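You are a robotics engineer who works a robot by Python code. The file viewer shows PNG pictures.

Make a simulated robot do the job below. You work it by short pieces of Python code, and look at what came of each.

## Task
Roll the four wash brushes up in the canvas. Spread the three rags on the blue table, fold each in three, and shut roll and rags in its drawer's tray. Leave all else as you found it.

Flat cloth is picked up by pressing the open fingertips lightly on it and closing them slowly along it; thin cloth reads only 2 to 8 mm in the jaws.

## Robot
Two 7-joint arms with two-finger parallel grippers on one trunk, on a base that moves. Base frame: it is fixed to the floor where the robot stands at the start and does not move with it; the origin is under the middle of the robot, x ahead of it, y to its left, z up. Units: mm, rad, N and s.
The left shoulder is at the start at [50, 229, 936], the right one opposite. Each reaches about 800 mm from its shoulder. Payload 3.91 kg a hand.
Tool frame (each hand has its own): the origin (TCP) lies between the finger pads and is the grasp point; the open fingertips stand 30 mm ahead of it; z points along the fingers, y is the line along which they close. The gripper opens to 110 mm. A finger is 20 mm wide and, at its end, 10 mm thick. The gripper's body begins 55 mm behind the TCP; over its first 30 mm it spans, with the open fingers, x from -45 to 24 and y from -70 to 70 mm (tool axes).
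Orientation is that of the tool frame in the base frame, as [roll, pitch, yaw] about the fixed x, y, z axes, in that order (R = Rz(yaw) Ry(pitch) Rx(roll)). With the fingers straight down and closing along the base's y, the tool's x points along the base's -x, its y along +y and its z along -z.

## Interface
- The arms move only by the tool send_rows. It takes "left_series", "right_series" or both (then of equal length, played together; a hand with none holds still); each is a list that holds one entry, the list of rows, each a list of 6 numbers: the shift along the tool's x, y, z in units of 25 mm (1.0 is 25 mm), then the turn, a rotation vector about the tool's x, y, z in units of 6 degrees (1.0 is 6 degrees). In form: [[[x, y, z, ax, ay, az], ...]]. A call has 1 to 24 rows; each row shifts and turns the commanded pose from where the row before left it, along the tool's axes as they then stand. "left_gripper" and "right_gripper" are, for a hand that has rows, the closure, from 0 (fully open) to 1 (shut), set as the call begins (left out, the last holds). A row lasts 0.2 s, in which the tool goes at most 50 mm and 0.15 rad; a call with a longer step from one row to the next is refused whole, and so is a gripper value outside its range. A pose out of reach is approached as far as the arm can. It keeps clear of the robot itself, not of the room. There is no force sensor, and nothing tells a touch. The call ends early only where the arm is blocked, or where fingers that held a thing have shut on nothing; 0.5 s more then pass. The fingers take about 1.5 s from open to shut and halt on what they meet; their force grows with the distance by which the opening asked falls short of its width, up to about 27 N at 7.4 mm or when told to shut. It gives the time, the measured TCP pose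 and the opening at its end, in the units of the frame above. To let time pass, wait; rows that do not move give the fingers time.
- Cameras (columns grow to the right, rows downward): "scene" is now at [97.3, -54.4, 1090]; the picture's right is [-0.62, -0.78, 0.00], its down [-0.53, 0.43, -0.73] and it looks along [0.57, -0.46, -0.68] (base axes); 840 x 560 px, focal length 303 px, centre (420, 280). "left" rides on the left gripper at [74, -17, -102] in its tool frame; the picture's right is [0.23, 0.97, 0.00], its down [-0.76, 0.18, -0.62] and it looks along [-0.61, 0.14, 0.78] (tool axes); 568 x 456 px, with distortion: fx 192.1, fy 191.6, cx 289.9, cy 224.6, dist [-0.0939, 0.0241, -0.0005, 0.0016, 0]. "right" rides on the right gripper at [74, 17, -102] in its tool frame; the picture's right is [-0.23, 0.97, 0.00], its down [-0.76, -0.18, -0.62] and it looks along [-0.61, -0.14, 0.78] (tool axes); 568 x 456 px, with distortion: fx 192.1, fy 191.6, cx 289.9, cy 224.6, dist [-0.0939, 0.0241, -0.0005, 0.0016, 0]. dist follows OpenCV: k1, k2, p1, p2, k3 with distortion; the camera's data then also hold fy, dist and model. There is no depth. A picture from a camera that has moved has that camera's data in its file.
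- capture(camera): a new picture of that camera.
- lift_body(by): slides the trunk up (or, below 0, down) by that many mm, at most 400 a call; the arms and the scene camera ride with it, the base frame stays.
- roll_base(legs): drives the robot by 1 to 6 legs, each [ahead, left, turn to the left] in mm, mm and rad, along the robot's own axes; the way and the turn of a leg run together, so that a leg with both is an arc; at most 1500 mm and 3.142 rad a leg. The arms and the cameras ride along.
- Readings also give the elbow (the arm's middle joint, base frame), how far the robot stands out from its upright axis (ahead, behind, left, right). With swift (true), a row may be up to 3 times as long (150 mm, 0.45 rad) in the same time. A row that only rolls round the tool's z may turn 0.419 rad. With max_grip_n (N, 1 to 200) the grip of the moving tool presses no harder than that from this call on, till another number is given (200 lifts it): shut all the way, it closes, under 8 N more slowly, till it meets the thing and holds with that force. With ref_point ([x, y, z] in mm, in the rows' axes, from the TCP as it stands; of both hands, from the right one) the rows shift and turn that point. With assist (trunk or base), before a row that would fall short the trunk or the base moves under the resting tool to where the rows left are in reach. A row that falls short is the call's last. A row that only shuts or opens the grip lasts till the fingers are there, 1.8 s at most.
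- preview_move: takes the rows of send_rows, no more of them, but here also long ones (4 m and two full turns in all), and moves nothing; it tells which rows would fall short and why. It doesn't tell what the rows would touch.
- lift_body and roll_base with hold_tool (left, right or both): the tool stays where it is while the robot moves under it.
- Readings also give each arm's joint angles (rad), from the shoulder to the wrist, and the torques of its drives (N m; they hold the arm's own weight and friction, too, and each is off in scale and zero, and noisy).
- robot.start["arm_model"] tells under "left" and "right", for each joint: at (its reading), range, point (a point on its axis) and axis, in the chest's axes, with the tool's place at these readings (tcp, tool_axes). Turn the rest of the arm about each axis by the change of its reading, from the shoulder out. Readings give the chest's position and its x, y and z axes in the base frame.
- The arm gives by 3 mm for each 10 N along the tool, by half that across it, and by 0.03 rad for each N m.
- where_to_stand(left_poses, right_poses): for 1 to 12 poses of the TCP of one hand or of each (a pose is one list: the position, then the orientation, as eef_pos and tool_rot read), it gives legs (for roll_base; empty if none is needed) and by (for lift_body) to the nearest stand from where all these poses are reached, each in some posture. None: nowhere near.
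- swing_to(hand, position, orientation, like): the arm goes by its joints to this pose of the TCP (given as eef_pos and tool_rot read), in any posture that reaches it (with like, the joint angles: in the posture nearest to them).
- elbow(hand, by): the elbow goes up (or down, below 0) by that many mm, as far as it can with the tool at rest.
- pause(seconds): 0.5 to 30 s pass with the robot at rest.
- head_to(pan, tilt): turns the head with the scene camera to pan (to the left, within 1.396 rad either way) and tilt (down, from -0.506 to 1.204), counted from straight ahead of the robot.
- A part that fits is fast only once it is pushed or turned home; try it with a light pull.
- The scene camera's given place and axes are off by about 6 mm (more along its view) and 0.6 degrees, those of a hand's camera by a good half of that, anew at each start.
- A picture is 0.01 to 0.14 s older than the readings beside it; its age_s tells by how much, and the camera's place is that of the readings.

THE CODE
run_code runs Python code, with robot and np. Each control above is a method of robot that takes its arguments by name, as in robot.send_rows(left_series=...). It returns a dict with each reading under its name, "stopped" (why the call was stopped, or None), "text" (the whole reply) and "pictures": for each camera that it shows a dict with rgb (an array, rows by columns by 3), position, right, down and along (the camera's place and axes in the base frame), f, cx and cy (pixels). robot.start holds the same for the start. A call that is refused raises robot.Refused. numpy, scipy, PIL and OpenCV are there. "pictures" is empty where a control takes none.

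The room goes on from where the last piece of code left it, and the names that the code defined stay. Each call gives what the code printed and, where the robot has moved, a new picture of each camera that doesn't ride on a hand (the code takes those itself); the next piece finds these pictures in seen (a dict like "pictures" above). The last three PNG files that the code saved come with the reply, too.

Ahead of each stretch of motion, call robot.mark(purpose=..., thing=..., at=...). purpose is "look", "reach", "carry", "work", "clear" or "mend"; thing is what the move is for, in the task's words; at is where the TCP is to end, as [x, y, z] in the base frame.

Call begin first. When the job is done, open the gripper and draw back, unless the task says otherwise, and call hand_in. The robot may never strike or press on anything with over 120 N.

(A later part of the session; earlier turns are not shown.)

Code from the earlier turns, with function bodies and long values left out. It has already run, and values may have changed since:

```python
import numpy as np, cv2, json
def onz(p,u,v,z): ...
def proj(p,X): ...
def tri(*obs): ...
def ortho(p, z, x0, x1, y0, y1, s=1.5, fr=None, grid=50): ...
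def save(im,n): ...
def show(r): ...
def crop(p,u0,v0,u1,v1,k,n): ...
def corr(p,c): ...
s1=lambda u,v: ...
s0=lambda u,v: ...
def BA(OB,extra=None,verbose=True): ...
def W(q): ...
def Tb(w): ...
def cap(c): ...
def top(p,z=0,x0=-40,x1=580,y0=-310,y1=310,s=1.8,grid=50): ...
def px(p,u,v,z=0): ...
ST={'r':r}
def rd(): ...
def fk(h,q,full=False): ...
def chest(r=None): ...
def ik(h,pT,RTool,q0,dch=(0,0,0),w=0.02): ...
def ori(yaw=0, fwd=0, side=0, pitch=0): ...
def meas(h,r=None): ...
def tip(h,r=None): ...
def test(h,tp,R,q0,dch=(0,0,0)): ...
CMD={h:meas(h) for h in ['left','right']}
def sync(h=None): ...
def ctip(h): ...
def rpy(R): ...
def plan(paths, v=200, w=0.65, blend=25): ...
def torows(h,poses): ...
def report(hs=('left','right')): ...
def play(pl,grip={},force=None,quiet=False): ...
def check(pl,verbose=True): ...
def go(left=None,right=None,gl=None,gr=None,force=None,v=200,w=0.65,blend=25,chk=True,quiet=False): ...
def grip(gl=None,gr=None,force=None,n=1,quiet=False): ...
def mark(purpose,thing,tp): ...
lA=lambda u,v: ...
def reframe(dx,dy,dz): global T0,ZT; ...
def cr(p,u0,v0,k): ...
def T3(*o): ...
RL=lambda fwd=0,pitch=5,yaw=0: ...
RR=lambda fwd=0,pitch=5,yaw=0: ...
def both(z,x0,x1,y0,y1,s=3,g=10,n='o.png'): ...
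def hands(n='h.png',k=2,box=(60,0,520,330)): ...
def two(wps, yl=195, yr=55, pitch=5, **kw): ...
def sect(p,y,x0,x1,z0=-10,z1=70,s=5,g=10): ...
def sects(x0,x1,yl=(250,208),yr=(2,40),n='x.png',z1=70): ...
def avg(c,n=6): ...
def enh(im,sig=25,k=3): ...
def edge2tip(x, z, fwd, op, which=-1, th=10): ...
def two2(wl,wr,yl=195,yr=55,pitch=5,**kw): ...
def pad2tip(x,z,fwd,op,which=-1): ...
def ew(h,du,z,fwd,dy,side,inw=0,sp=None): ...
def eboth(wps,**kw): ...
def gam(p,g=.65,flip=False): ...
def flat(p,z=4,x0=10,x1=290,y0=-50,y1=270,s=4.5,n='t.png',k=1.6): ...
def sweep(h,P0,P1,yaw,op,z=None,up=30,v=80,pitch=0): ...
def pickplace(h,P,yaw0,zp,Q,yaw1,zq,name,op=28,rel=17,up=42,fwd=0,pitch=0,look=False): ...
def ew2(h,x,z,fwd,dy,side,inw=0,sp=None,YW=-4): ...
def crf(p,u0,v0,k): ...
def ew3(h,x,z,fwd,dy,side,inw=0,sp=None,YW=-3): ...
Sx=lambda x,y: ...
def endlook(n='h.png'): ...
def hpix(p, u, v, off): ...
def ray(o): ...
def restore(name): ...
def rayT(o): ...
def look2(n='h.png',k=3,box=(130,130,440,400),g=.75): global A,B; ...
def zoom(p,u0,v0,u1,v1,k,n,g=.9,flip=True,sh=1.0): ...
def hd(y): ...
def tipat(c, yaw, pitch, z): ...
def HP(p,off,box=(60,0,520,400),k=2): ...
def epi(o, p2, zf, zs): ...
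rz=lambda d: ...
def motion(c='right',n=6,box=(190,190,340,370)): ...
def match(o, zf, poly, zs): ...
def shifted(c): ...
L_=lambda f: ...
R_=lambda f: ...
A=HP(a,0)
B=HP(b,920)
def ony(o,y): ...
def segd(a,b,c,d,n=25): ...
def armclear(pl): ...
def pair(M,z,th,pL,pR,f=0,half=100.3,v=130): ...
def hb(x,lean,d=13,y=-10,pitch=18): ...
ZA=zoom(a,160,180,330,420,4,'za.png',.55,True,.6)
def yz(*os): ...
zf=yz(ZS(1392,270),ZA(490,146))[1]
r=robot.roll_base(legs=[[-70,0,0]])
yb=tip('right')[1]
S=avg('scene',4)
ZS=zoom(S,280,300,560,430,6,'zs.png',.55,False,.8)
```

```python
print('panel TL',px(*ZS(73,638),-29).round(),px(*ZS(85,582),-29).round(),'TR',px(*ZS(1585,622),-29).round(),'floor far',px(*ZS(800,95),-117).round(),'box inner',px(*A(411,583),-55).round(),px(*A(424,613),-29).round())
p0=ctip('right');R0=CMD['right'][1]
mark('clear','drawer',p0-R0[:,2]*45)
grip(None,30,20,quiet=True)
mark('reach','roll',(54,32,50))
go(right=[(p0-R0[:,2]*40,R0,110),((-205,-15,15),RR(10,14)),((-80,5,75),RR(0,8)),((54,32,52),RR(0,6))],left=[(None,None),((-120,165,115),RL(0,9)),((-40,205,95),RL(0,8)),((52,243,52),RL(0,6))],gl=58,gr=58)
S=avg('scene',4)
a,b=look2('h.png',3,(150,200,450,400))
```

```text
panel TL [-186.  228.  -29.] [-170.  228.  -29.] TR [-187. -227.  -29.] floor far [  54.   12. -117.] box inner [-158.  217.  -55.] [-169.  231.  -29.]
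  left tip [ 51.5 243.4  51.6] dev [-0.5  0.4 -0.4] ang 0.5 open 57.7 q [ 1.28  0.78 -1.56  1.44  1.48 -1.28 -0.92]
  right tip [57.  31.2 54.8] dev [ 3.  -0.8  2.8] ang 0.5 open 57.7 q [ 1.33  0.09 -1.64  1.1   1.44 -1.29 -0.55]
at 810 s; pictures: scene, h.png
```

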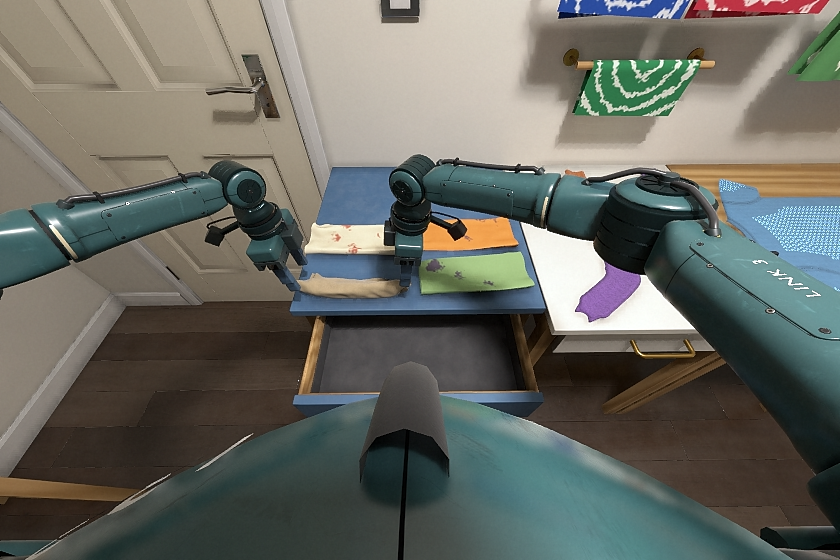

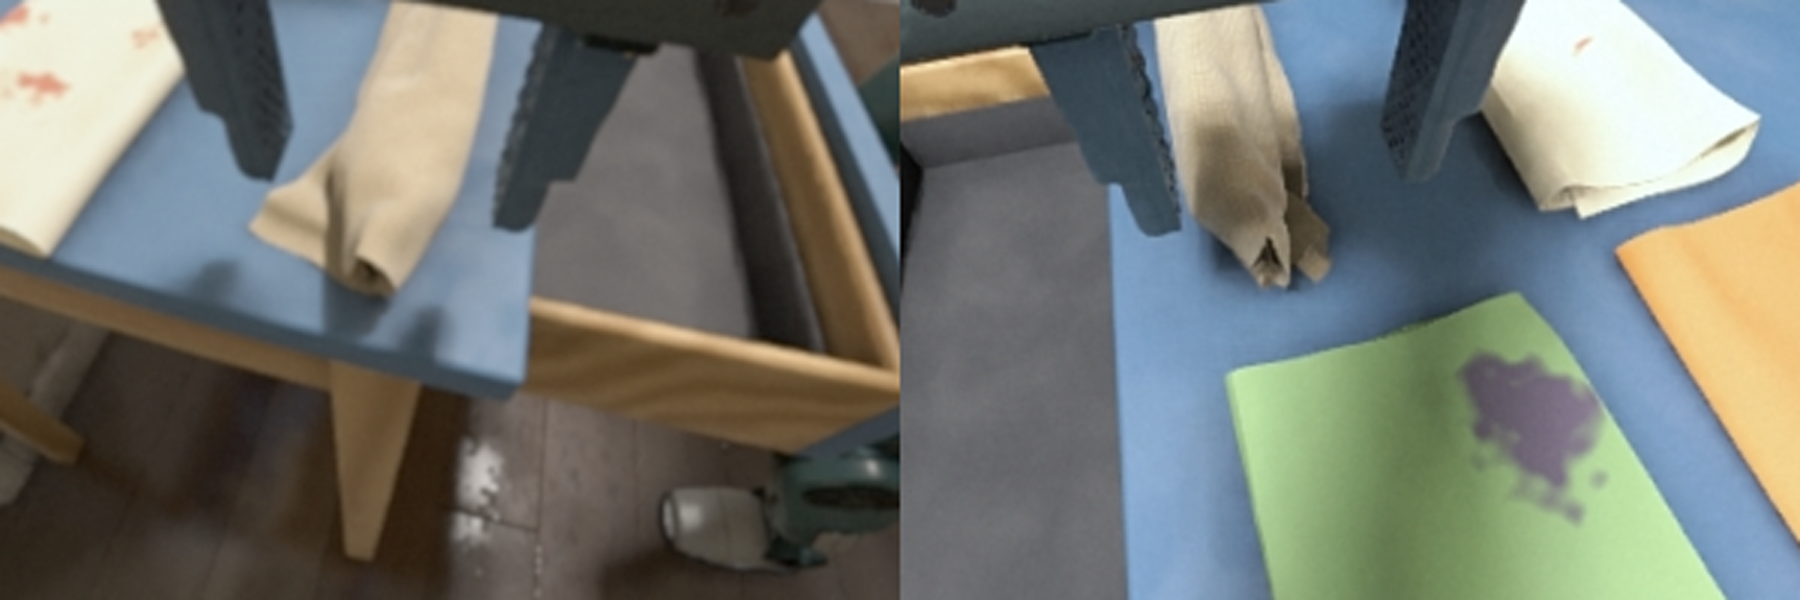

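```python
sync('right')
print('L end',[px(*A(u,v),z).round() for u,v,z in [(357,257,25),(390,290,8),(250,227,2),(275,190,2),(335,145,8),(470,160,12)]])
print('R end',[px(*B(u,v),z).round() for u,v,z in [(1268,235,27),(1272,285,3),(1318,280,2),(1328,228,2),(1195,205,12),(1305,160,5)]])
ZS=zoom(S,290,255,430,315,10,'zs.png',.8,False,1.0)
a=avg('left',8);b=avg('right',8)
ZA=zoom(a,220,220,340,320,8,'za.png',.8,True,1)
ZB=zoom(b,220,220,340,320,8,'zb.png',.8,True,1)
```

```text
L end [array([ 57., 256.,  25.]), array([ 46., 256.,   8.]), array([ 99., 242.,   2.]), array([ 96., 225.,   2.]), array([ 79., 204.,   8.]), array([ 28., 202.,  12.])]
R end [array([52., 31., 27.]), array([52., 26.,  3.]), array([67., 25.,  2.]), array([76., 43.,  2.]), array([32., 57., 12.]), array([75., 72.,  5.])]
at 810 s; pictures: zs.png, za.png, zb.png
```

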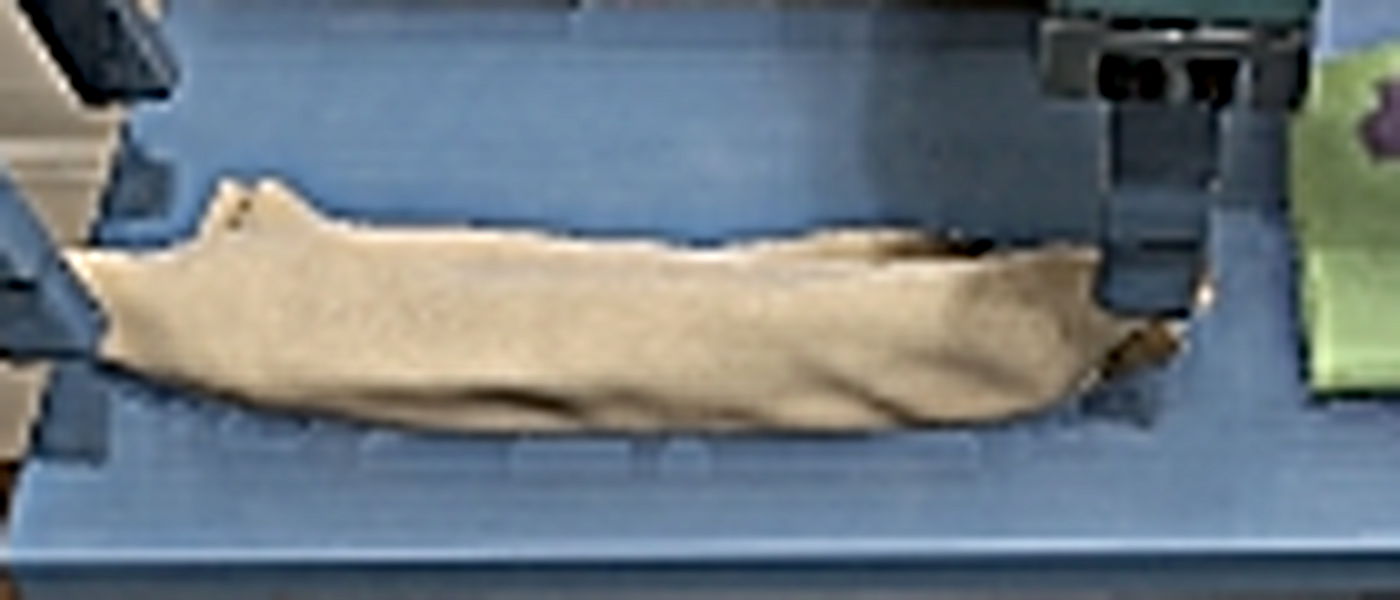

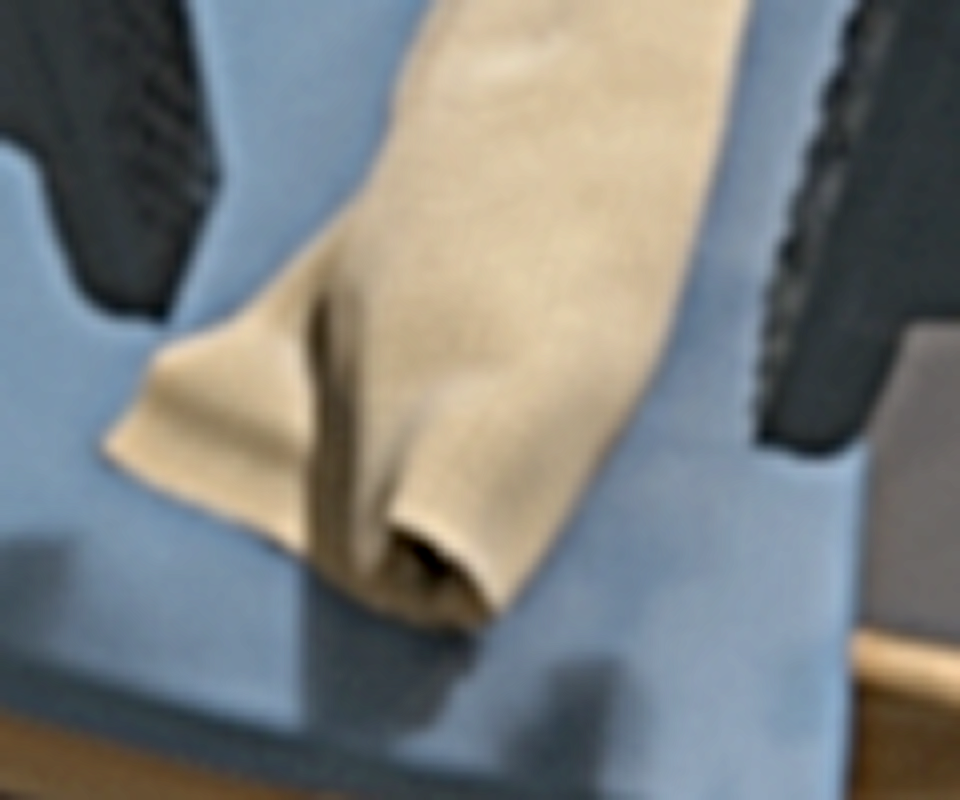

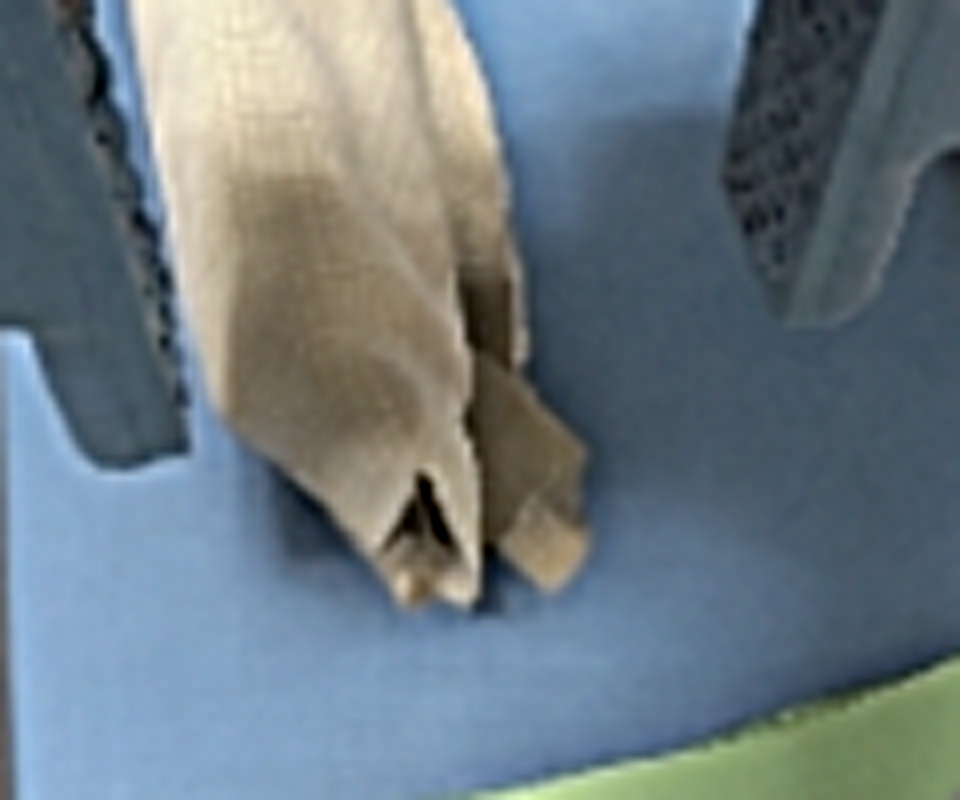

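```python
go(left=[((55,243,0.8),RL(0,6),70)],right=[((53,32.5,2.0),RR(0,6),70)])
grip(0,0,7)
grip(0,0,18)
a,b=look2('h.png',4,(190,220,400,360))
```

```text
left tip [ 54.7 243.1   0.9] dev [-0.3  0.1  0.1] ang 0.3 open 57.7 q [ 1.19  0.73 -1.57  1.34  1.44 -1.19 -0.96]
  right tip [52.6 32.1  2.4] dev [-0.4 -0.4  0.4] ang 0.2 open 57.7 q [ 1.24  0.05 -1.66  1.01  1.4  -1.22 -0.59]
  left tip [ 54.9 242.4   1.8] dev [-0.1 -0.6  1. ] ang 0.2 open 4.1 q [ 1.19  0.73 -1.57  1.34  1.44 -1.2  -0.95]
  right tip [52.5 32.3  2.6] dev [-0.5 -0.2  0.6] ang 0.2 open 3.0 q [ 1.25  0.04 -1.7   1.    1.43 -1.2  -0.59]
  left tip [ 55.  242.3   1.8] dev [-0.  -0.7  1. ] ang 0.2 open 3.7 q [ 1.19  0.73 -1.57  1.34  1.44 -1.2  -0.95]
  right tip [52.5 32.4  2.3] dev [-0.5 -0.1  0.3] ang 0.2 open 3.0 q [ 1.25  0.04 -1.7   1.    1.43 -1.2  -0.59]
at 817 s; pictures: scene, h.png
```

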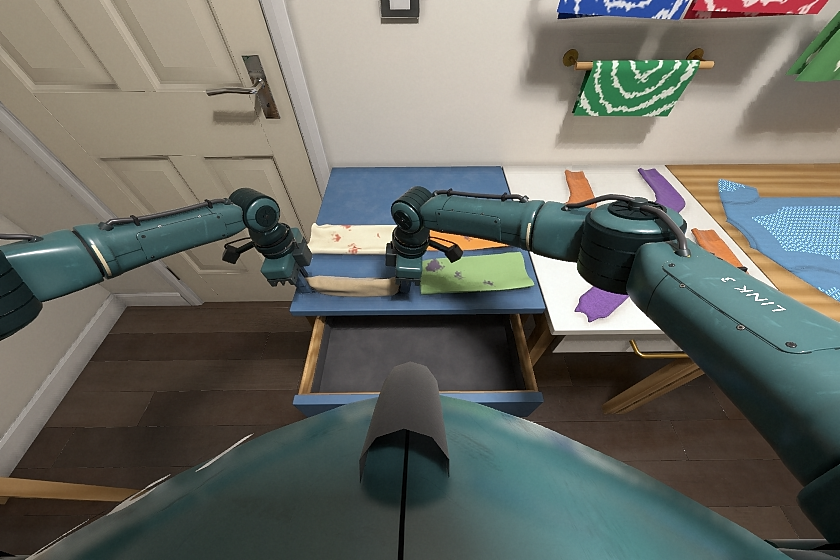

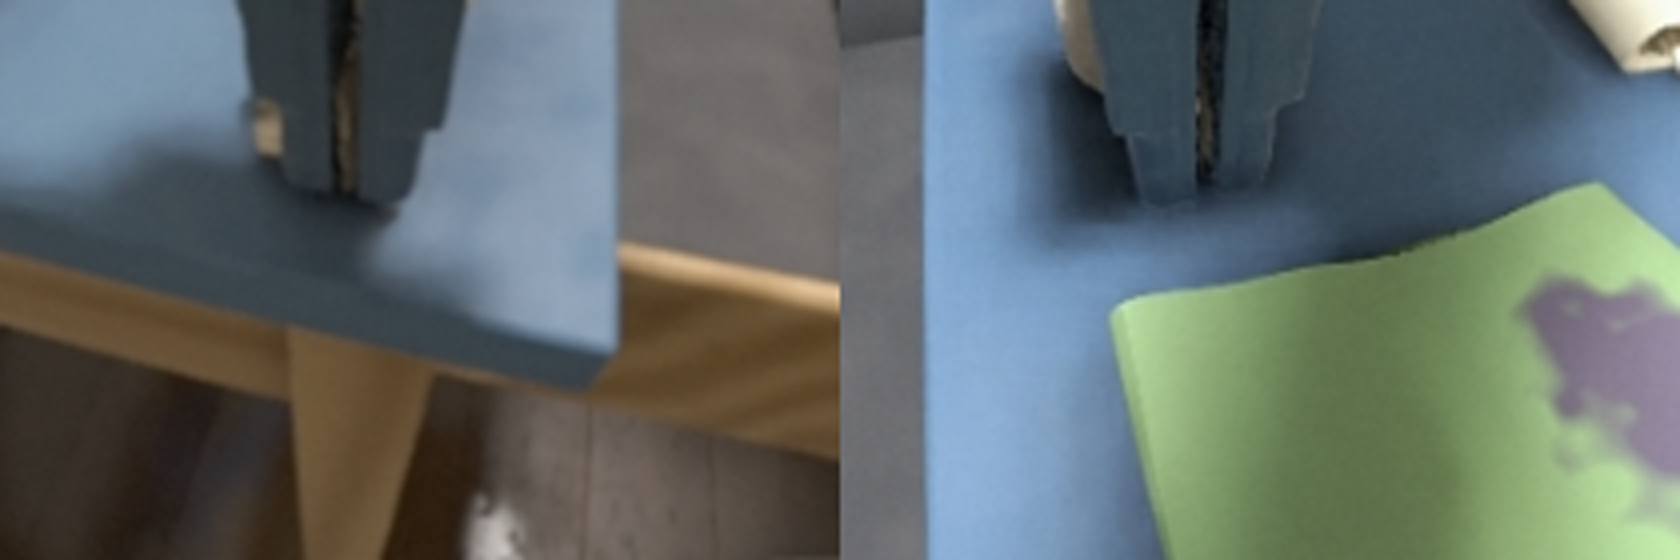

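```python
def clr2(tp,lean,op=0,m=3):
    l=np.radians(lean);d=np.array([np.sin(l),-np.cos(l)]);n=np.array([np.cos(l),np.sin(l)]);t=np.array([tp[0],tp[-1]],float)
    pts=[]
    for a0,a1,w in ((0,18,op/2+10),(18,85,op/2+16),(85-m,152,70),(152,260,48)):
        for s in np.linspace(a0,a1,15):
            for e in (-w,w): pts.append(t-d*s+n*e)
        for e in np.linspace(-w,w,29): pts+= [t-d*a0+n*e,t-d*a1+n*e]
    P=np.array(pts);out=[]
    for x0,x1,z0,z1 in ((0,500,-25,0),(-186,-169,-135,-29),(-169,-158,-130,-55),(-158,-153,-120,-76)):
        dx=np.maximum(np.maximum(x0-P[:,0],P[:,0]-x1),0);dz=np.maximum(np.maximum(z0-P[:,1],P[:,1]-z1),0);out.append(np.hypot(dx,dz).min())
    return np.round(out)
for tp,le,op in (((-122,-20),-16,0),((-122,-70),-16,0),((-125,-115),-16,0),((-125,-115),-16,22)): print(tp,clr2(tp,le,op))
l0=ctip('left');r0=ctip('right')
mark('carry','roll',(-125,-105,-115))
go(left=[(l0+[-3,0,26],None,50)],right=[(r0+[-1,0,26],None,50)])
S=avg('scene',4)
ZS=zoom(S,280,240,440,320,9,'zs.png',.8,False,1.0)
a,b=look2('h.png',3,(150,170,450,370))
```

```text
(-122, -20) [51. 39. 46. 63.]
(-122, -70) [28. 37. 26. 23.]
(-125, -115) [19. 12. 23. 18.]
(-125, -115) [19. 12. 12.  7.]
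  left tip [ 52.3 242.6  27.4] dev [ 0.3 -0.4  0.6] ang 0.2 open 3.3 q [ 1.22  0.76 -1.56  1.4   1.44 -1.25 -0.92]
  right tip [52.3 32.  28.2] dev [ 0.3 -0.5  0.2] ang 0.2 open 3.0 q [ 1.29  0.07 -1.67  1.07  1.44 -1.24 -0.56]
at 822 s; pictures: scene, zs.png, h.png
```

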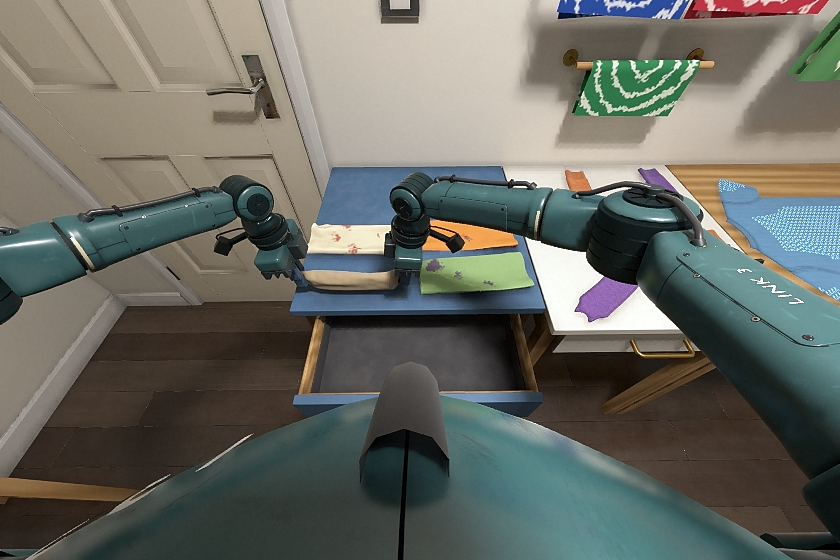

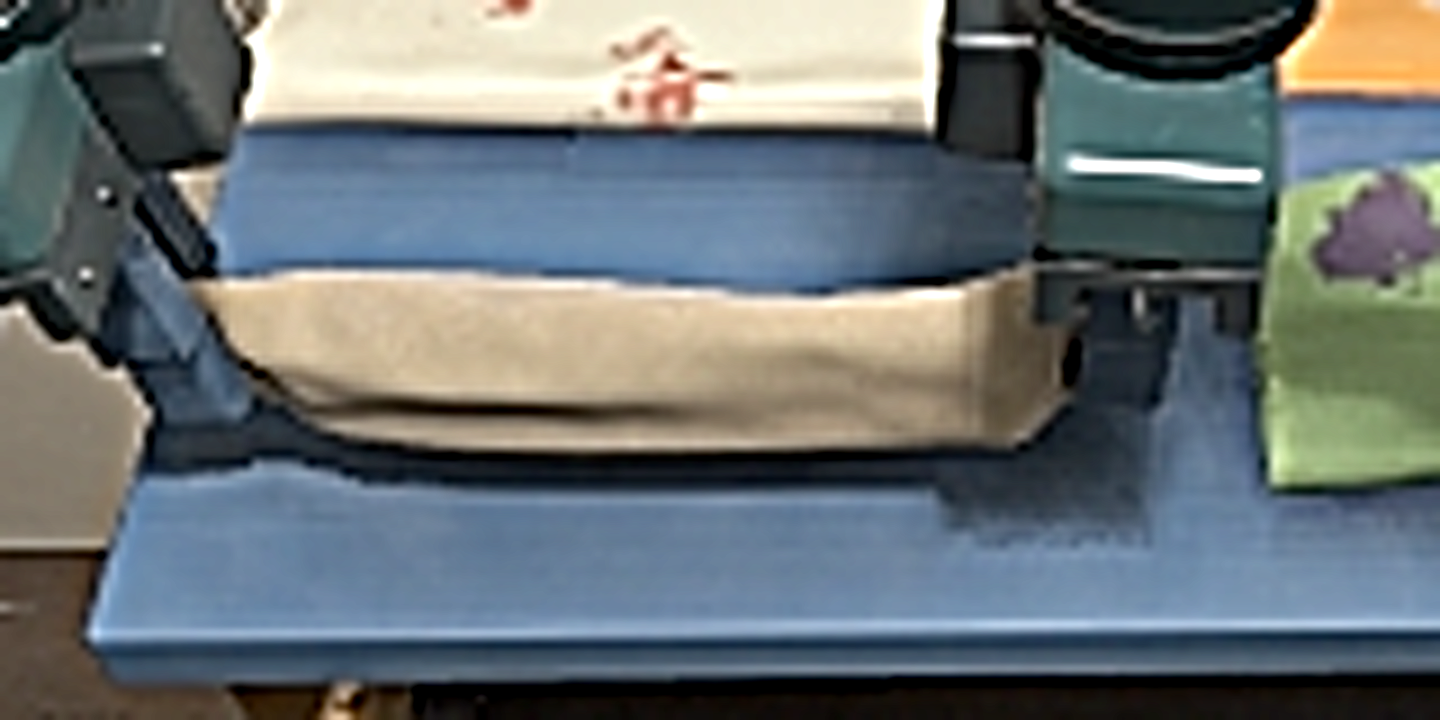

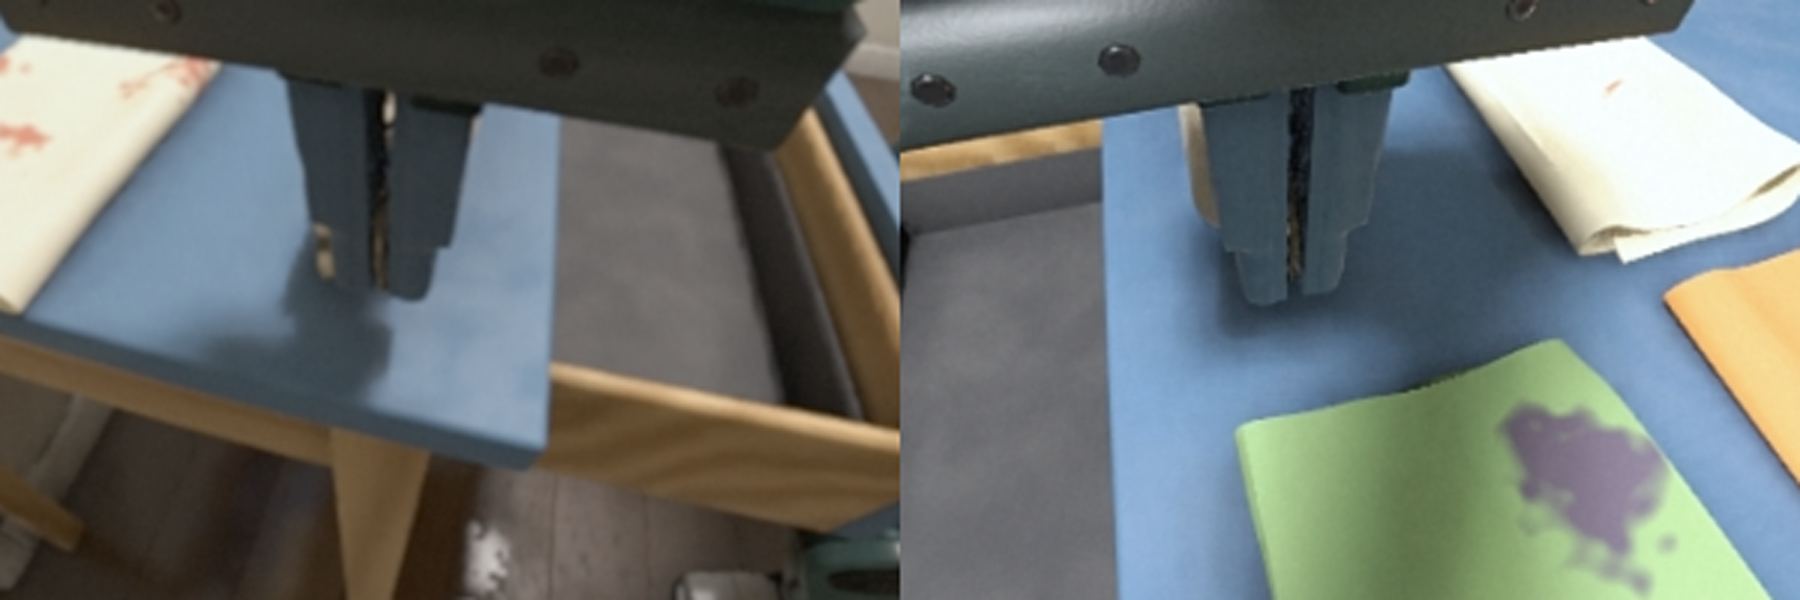

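```python
HS=105.2
def two(x,y,z,f,v=130,half=None,p=6,dz=0.8):
    h=half or HS
    return ((x,y+h,z),RL(f,p),v),((x,y-h,z+dz),RR(f,p),v)
WP=[two(-10,100,42,-3),two(-100,12,22,-12),two(-120,0,-30,-16,100),two(-121,0,-102,-16,80)]
paths=dict(left=[w[0] for w in WP],right=[w[1] for w in WP])
pl=plan(paths);check(pl)
print(np.array([clr2(p+R[:,2]*30,np.degrees(np.arctan2(R[0,2],-R[2,2]))) for p,R in pl['left']]).min(0))
r=robot.preview_move(left_series=[torows('left',pl['left'])],right_series=[torows('right',pl['right'])]);print(r['text'][:300])
go(**paths)
S=avg('scene',4)
ZS=zoom(S,280,290,560,430,6,'zs.png',.6,False,.8)
a,b=look2('h.png',2,(60,100,520,440),.55)
```

```text
check left rows 15 worst 0.0 qend [ 0.96  0.52 -1.71  1.51  1.34 -1.17 -0.53] q4min 1.51
check right rows 15 worst 0.0 qend [ 1.04  0.51 -1.82  1.51  1.41 -1.1  -0.53] q4min 1.21
[18. 25. 27. 22.]
every row is in reach
  left tip [-120.6  104.8 -101.8] dev [ 0.4 -0.4  0.2] ang 0.2 open 3.3 q [ 0.96  0.52 -1.71  1.51  1.34 -1.17 -0.52]
  right tip [-121.1 -105.  -101.2] dev [-0.1  0.2  0. ] ang 0.3 open 3.0 q [ 1.03  0.51 -1.82  1.51  1.41 -1.1  -0.53]
at 830 s; pictures: scene, zs.png, h.png
```

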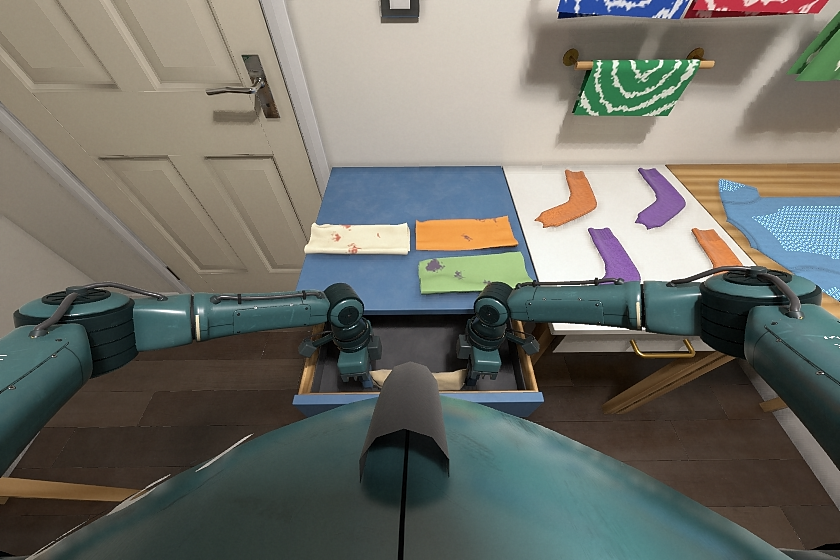

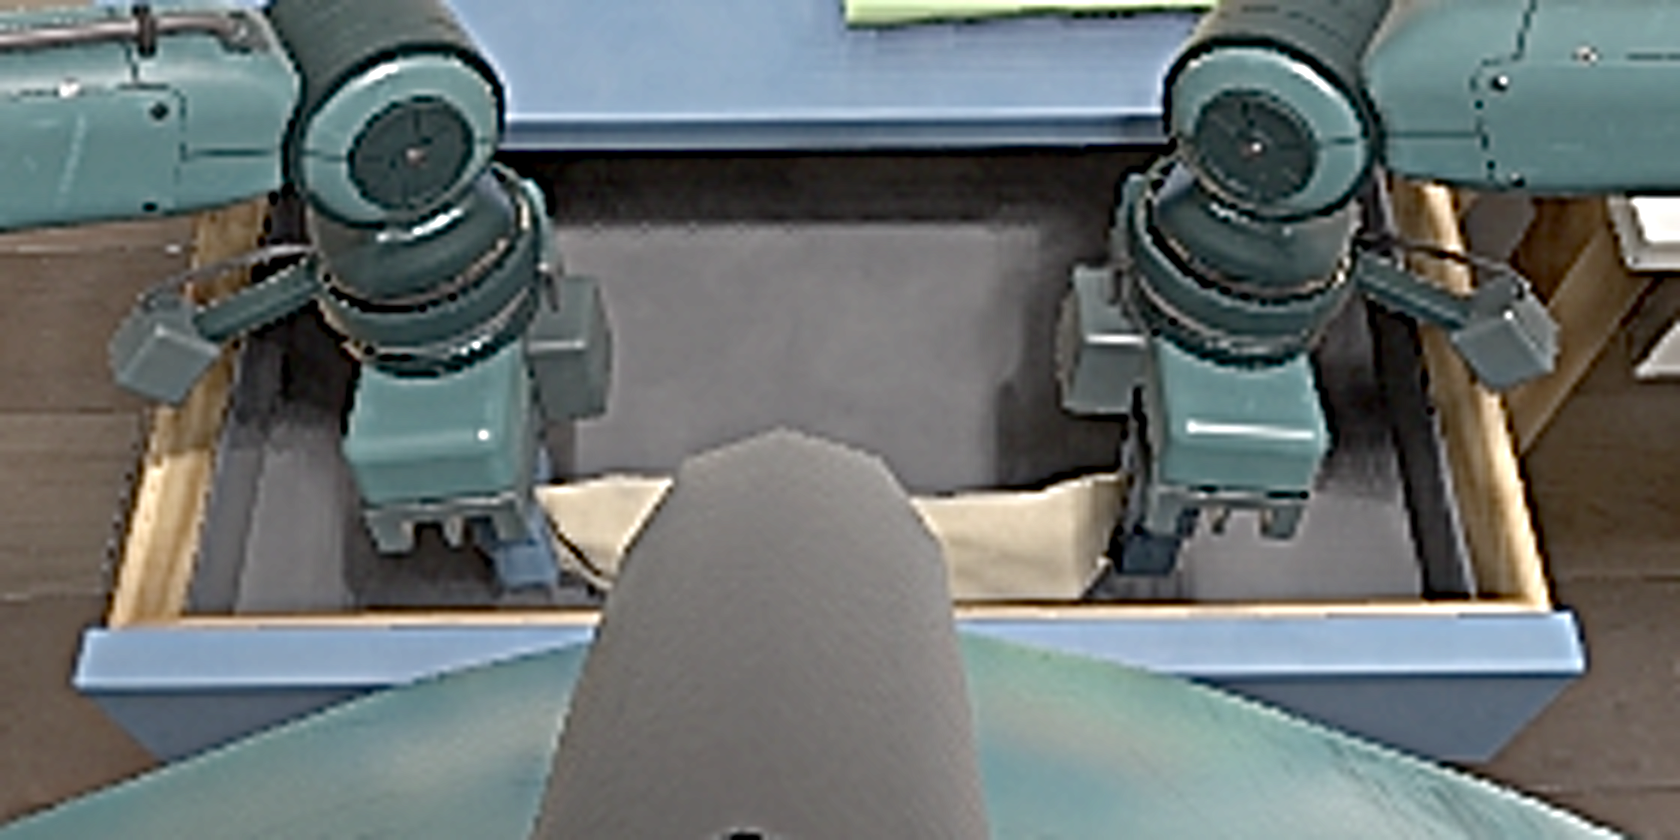

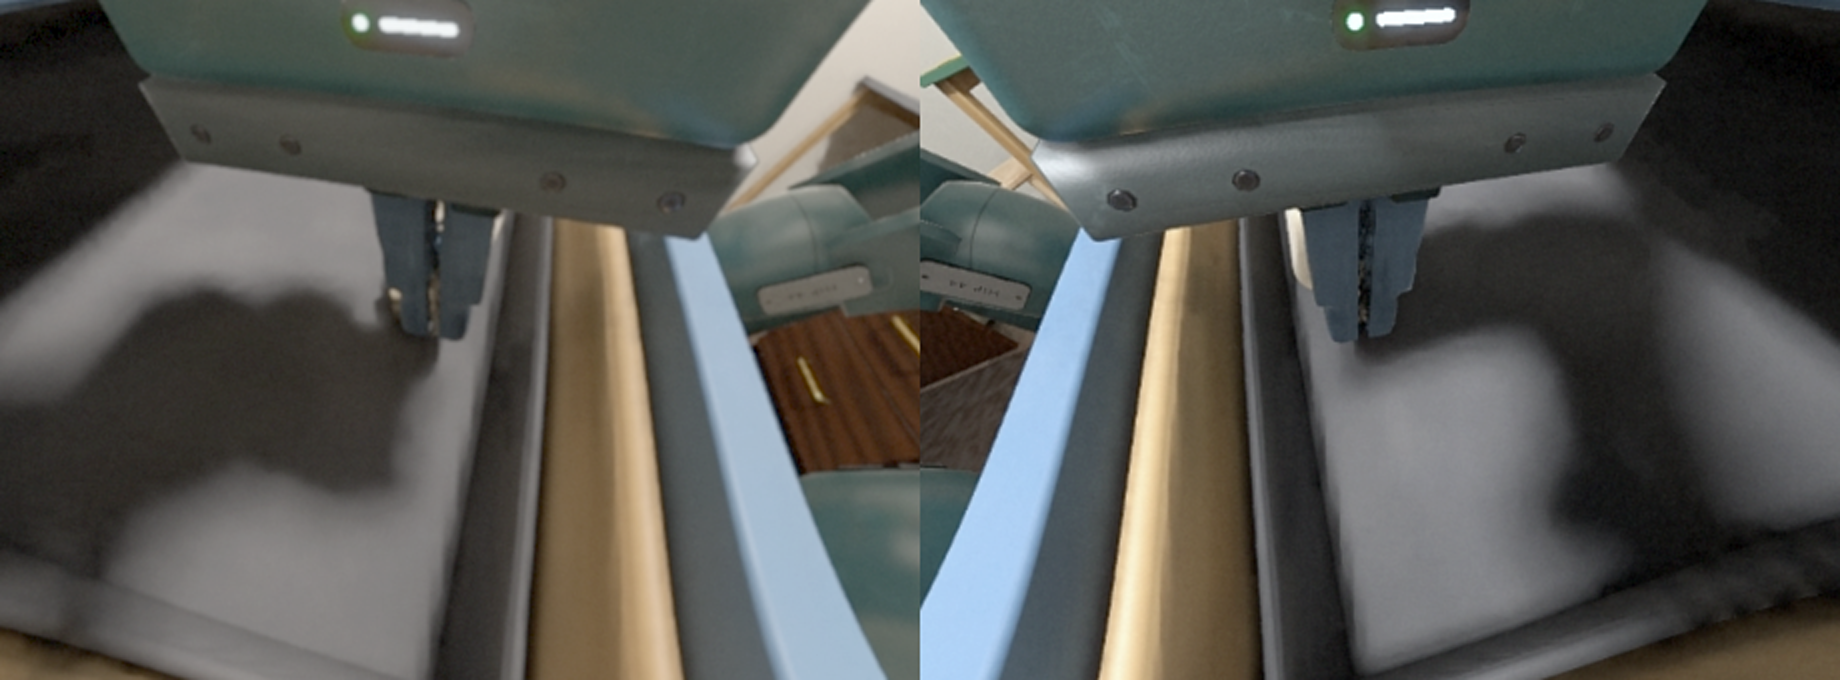

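```python
print(px(*A(470,420),-117).round(),px(*B(1322,420),-117).round(),'panel back top',px(*A(730,450),-29).round(),px(*B(1050,450),-29).round())
w=two(-125,0,-112,-15,25)
go(left=[w[0]],right=[w[1]])
a,b=look2('h.png',4,(190,200,400,340),.55)
```

```text
[-146.  136. -117.] [-147. -134. -117.] panel back top [-170.  164.  -29.] [-172. -161.  -29.]
  left tip [-124.4  104.3 -111.8] dev [ 0.6 -0.9  0.2] ang 0.3 open 3.3 q [ 0.94  0.51 -1.72  1.5   1.32 -1.14 -0.52]
  right tip [-125.3 -105.4 -111. ] dev [-0.3 -0.2  0.2] ang 0.5 open 3.0 q [ 1.02  0.51 -1.83  1.51  1.37 -1.08 -0.5 ]
at 831 s; pictures: scene, h.png
```

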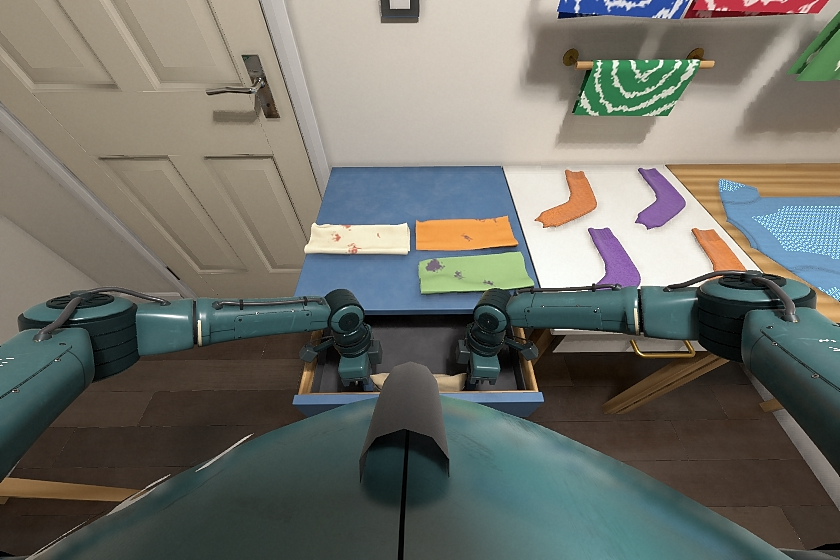

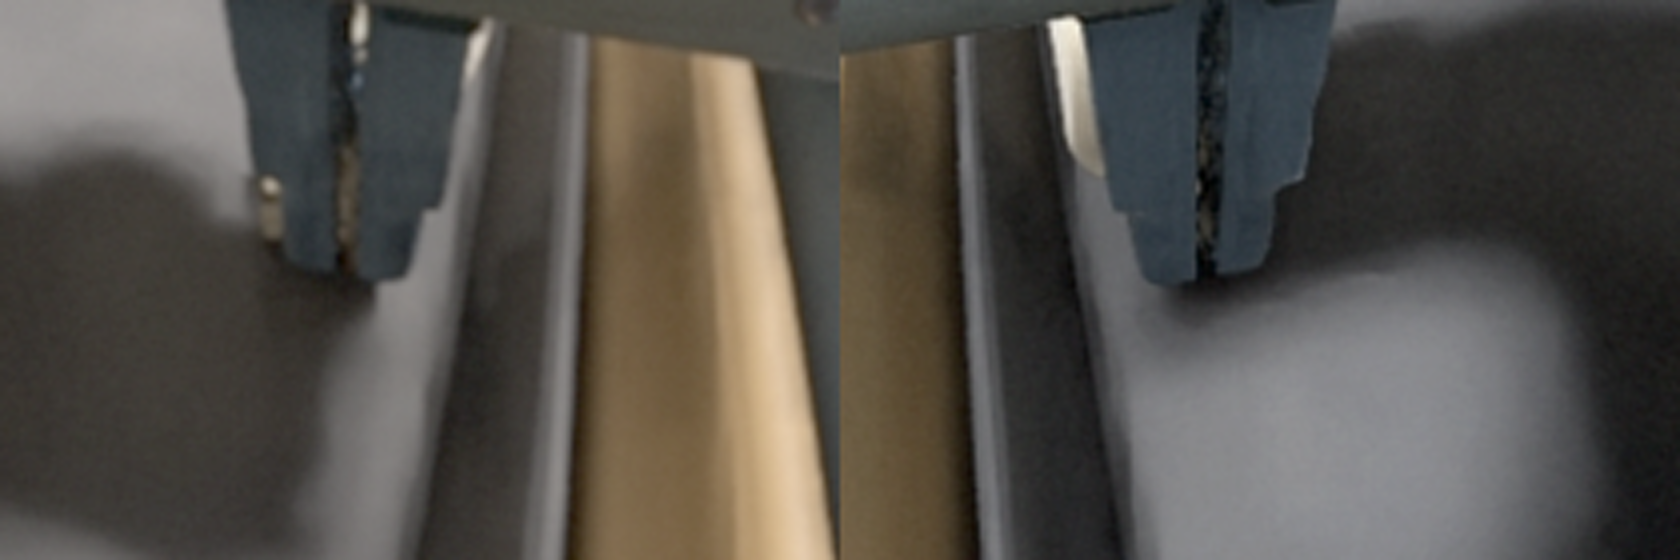

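```python
w=two(-124,0,-115,-15,15)
go(left=[w[0]],right=[w[1]])
mark('clear','roll',(-122,-130,-30))
w=two(-123,0,-113,-15,6)
go(left=[w[0]],right=[w[1]],gl=18,gr=18)
WP=[two(-123,0,-108,-15,60,half=130),two(-120,0,-40,-14,120,half=134)]
go(left=[w[0] for w in WP],right=[w[1] for w in WP],blend=6)
S=avg('scene',4)
ZS=zoom(S,280,290,560,430,6,'zs.png',.6,False,.8)
a,b=look2('h.png',3,(150,170,450,370),.55)
```

```text
left tip [-123.6  104.4 -114.2] dev [ 0.4 -0.8  0.8] ang 0.2 open 3.3 q [ 0.95  0.5  -1.74  1.49  1.32 -1.12 -0.52]
  right tip [-123.9 -105.6 -113.8] dev [ 0.1 -0.4  0.4] ang 0.5 open 3.0 q [ 1.01  0.5  -1.83  1.49  1.37 -1.08 -0.52]
  left tip [-123.   104.4 -112.2] dev [ 0.  -0.8  0.8] ang 0.2 open 18.1 q [ 0.96  0.51 -1.74  1.5   1.32 -1.13 -0.51]
  right tip [-123.4 -105.2 -112.1] dev [-0.4 -0.   0.1] ang 0.5 open 17.8 q [ 1.01  0.5  -1.83  1.5   1.38 -1.08 -0.51]
  left tip [-119.6  133.2  -39.6] dev [ 0.4 -0.8  0.4] ang 0.2 open 18.1 q [ 1.06  0.67 -1.68  1.74  1.36 -1.24 -0.47]
  right tip [-120.4 -134.4  -38.4] dev [-0.4 -0.4  0.8] ang 0.6 open 17.8 q [ 1.13  0.68 -1.78  1.75  1.39 -1.18 -0.46]
at 834 s; pictures: scene, zs.png, h.png
```

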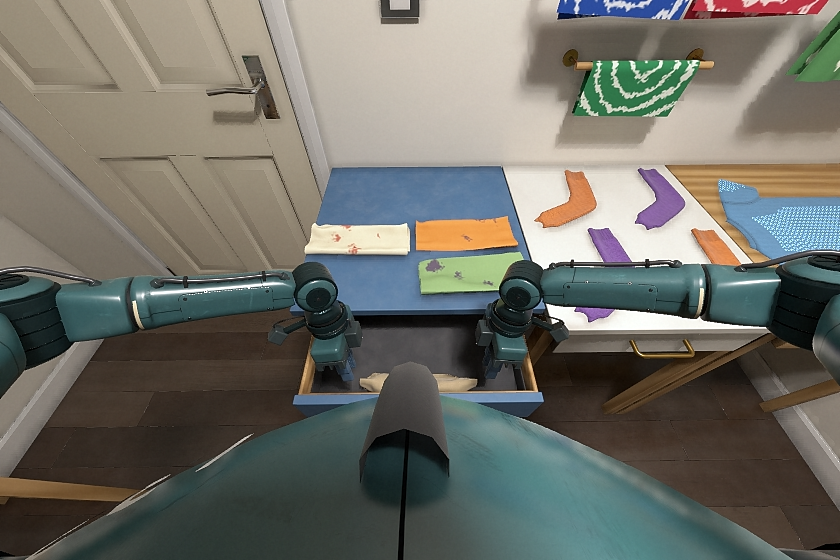

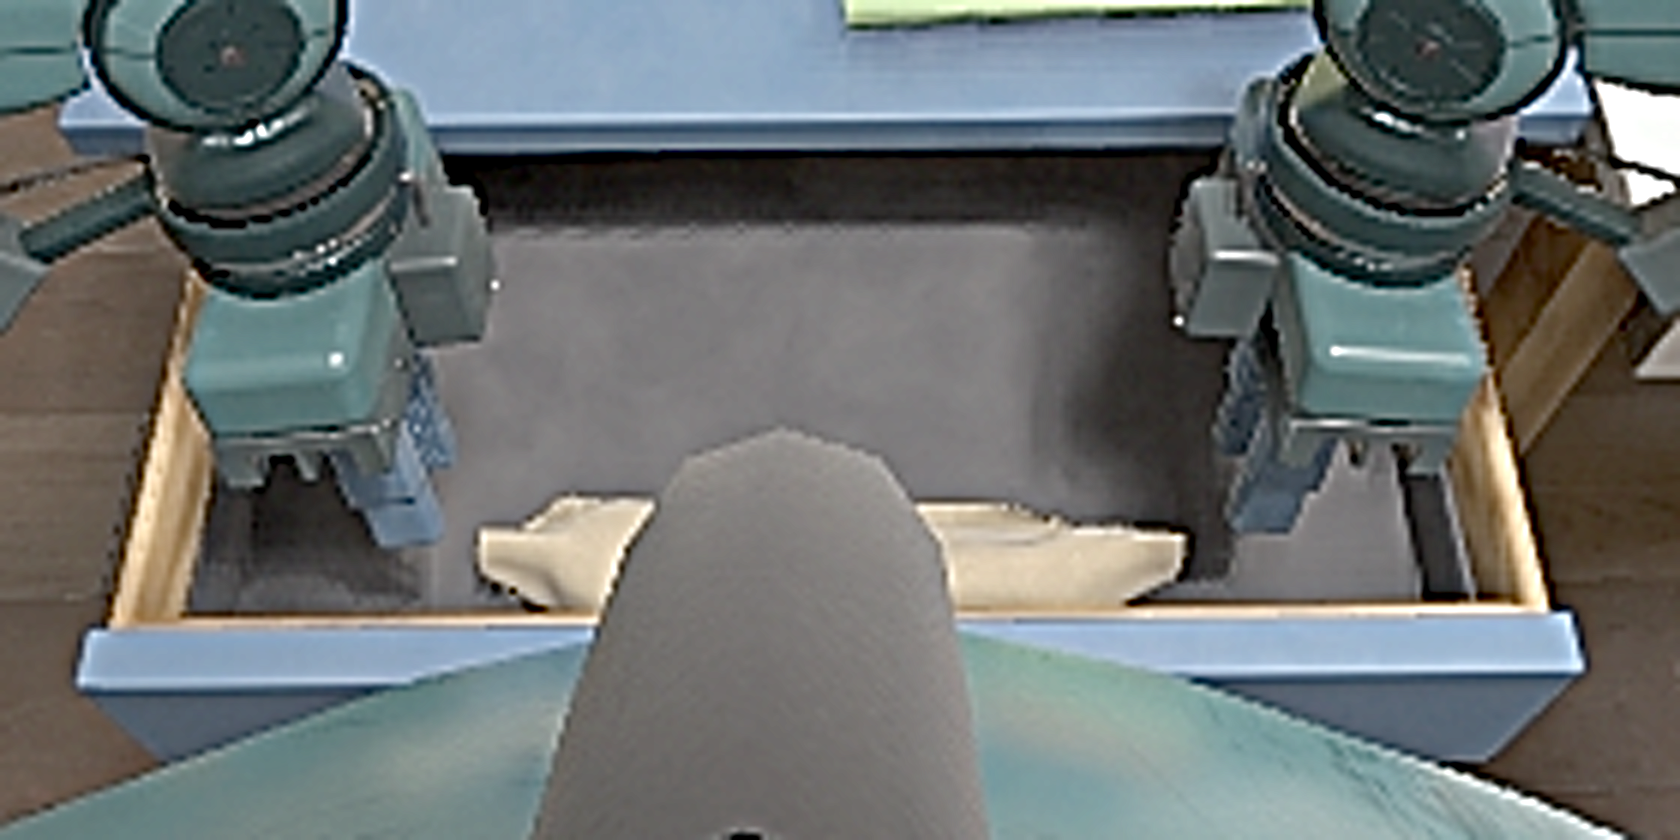

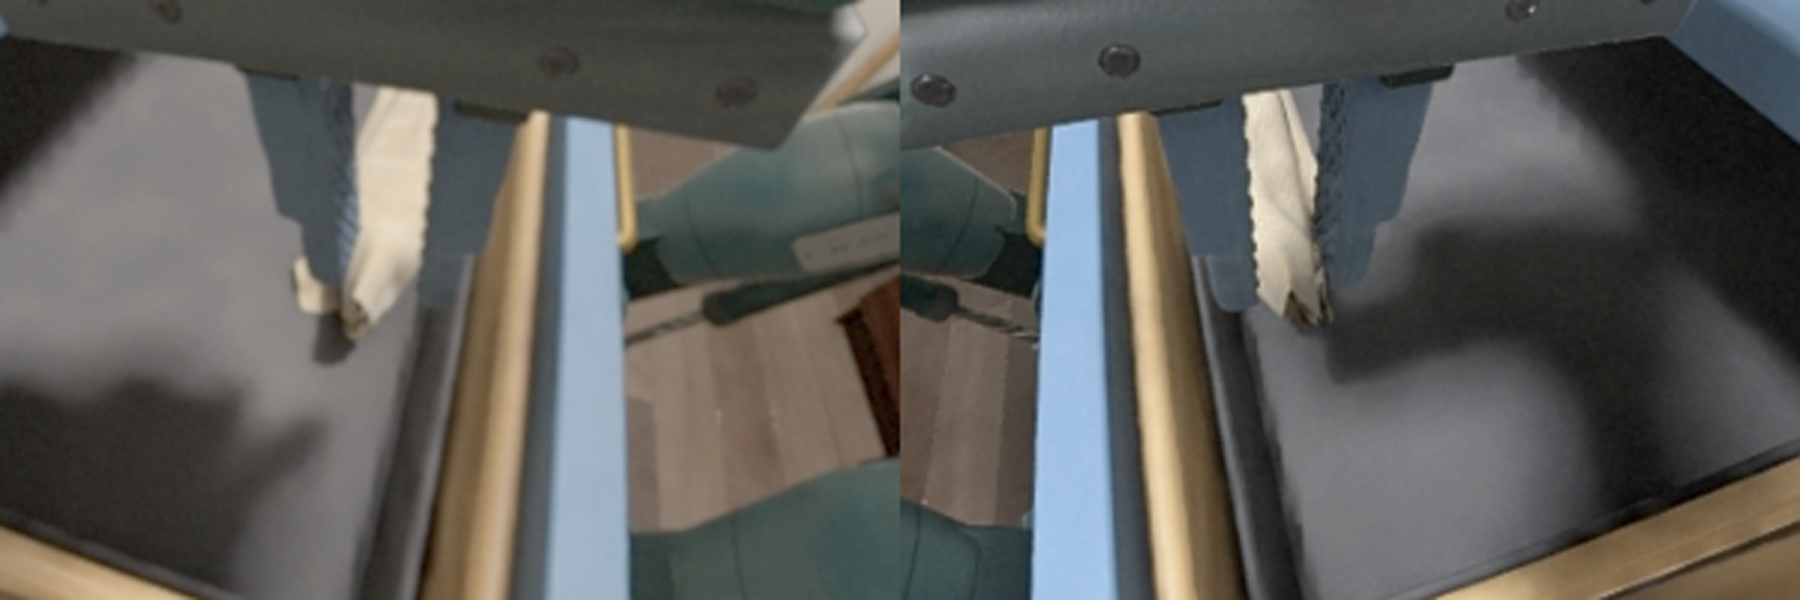

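```python
pl_=tipat((52,-19),-86,8,20);pr_=tipat((68,-243),94,8,21)
mark('reach','green rag',pr_)
go(left=[((-105,115,15),RL(-8,7)),(pl_+[-25,20,28],RL(3,8,4)),(pl_,RL(5,8,4),90)],right=[((-105,-145,15),RR(-8,7)),(pr_+[-25,10,28],RR(3,8,4)),(pr_,RR(5,8,4),90)],gl=36,gr=36)
a,b=look2('h.png',3,(150,190,450,390))
```

```text
left tip [ 53.7 -28.9  22.1] dev [ 1.  -0.1  0.7] ang 0.2 open 36.3 q [ 1.23  0.13 -1.6   1.19  1.26 -1.21 -0.41]
  right tip [  66.6 -233.8   23. ] dev [-0.7 -0.7  0.6] ang 0.2 open 35.9 q [ 1.28  0.75 -1.66  1.39  1.48 -1.11 -1.  ]
at 836 s; pictures: scene, h.png
```

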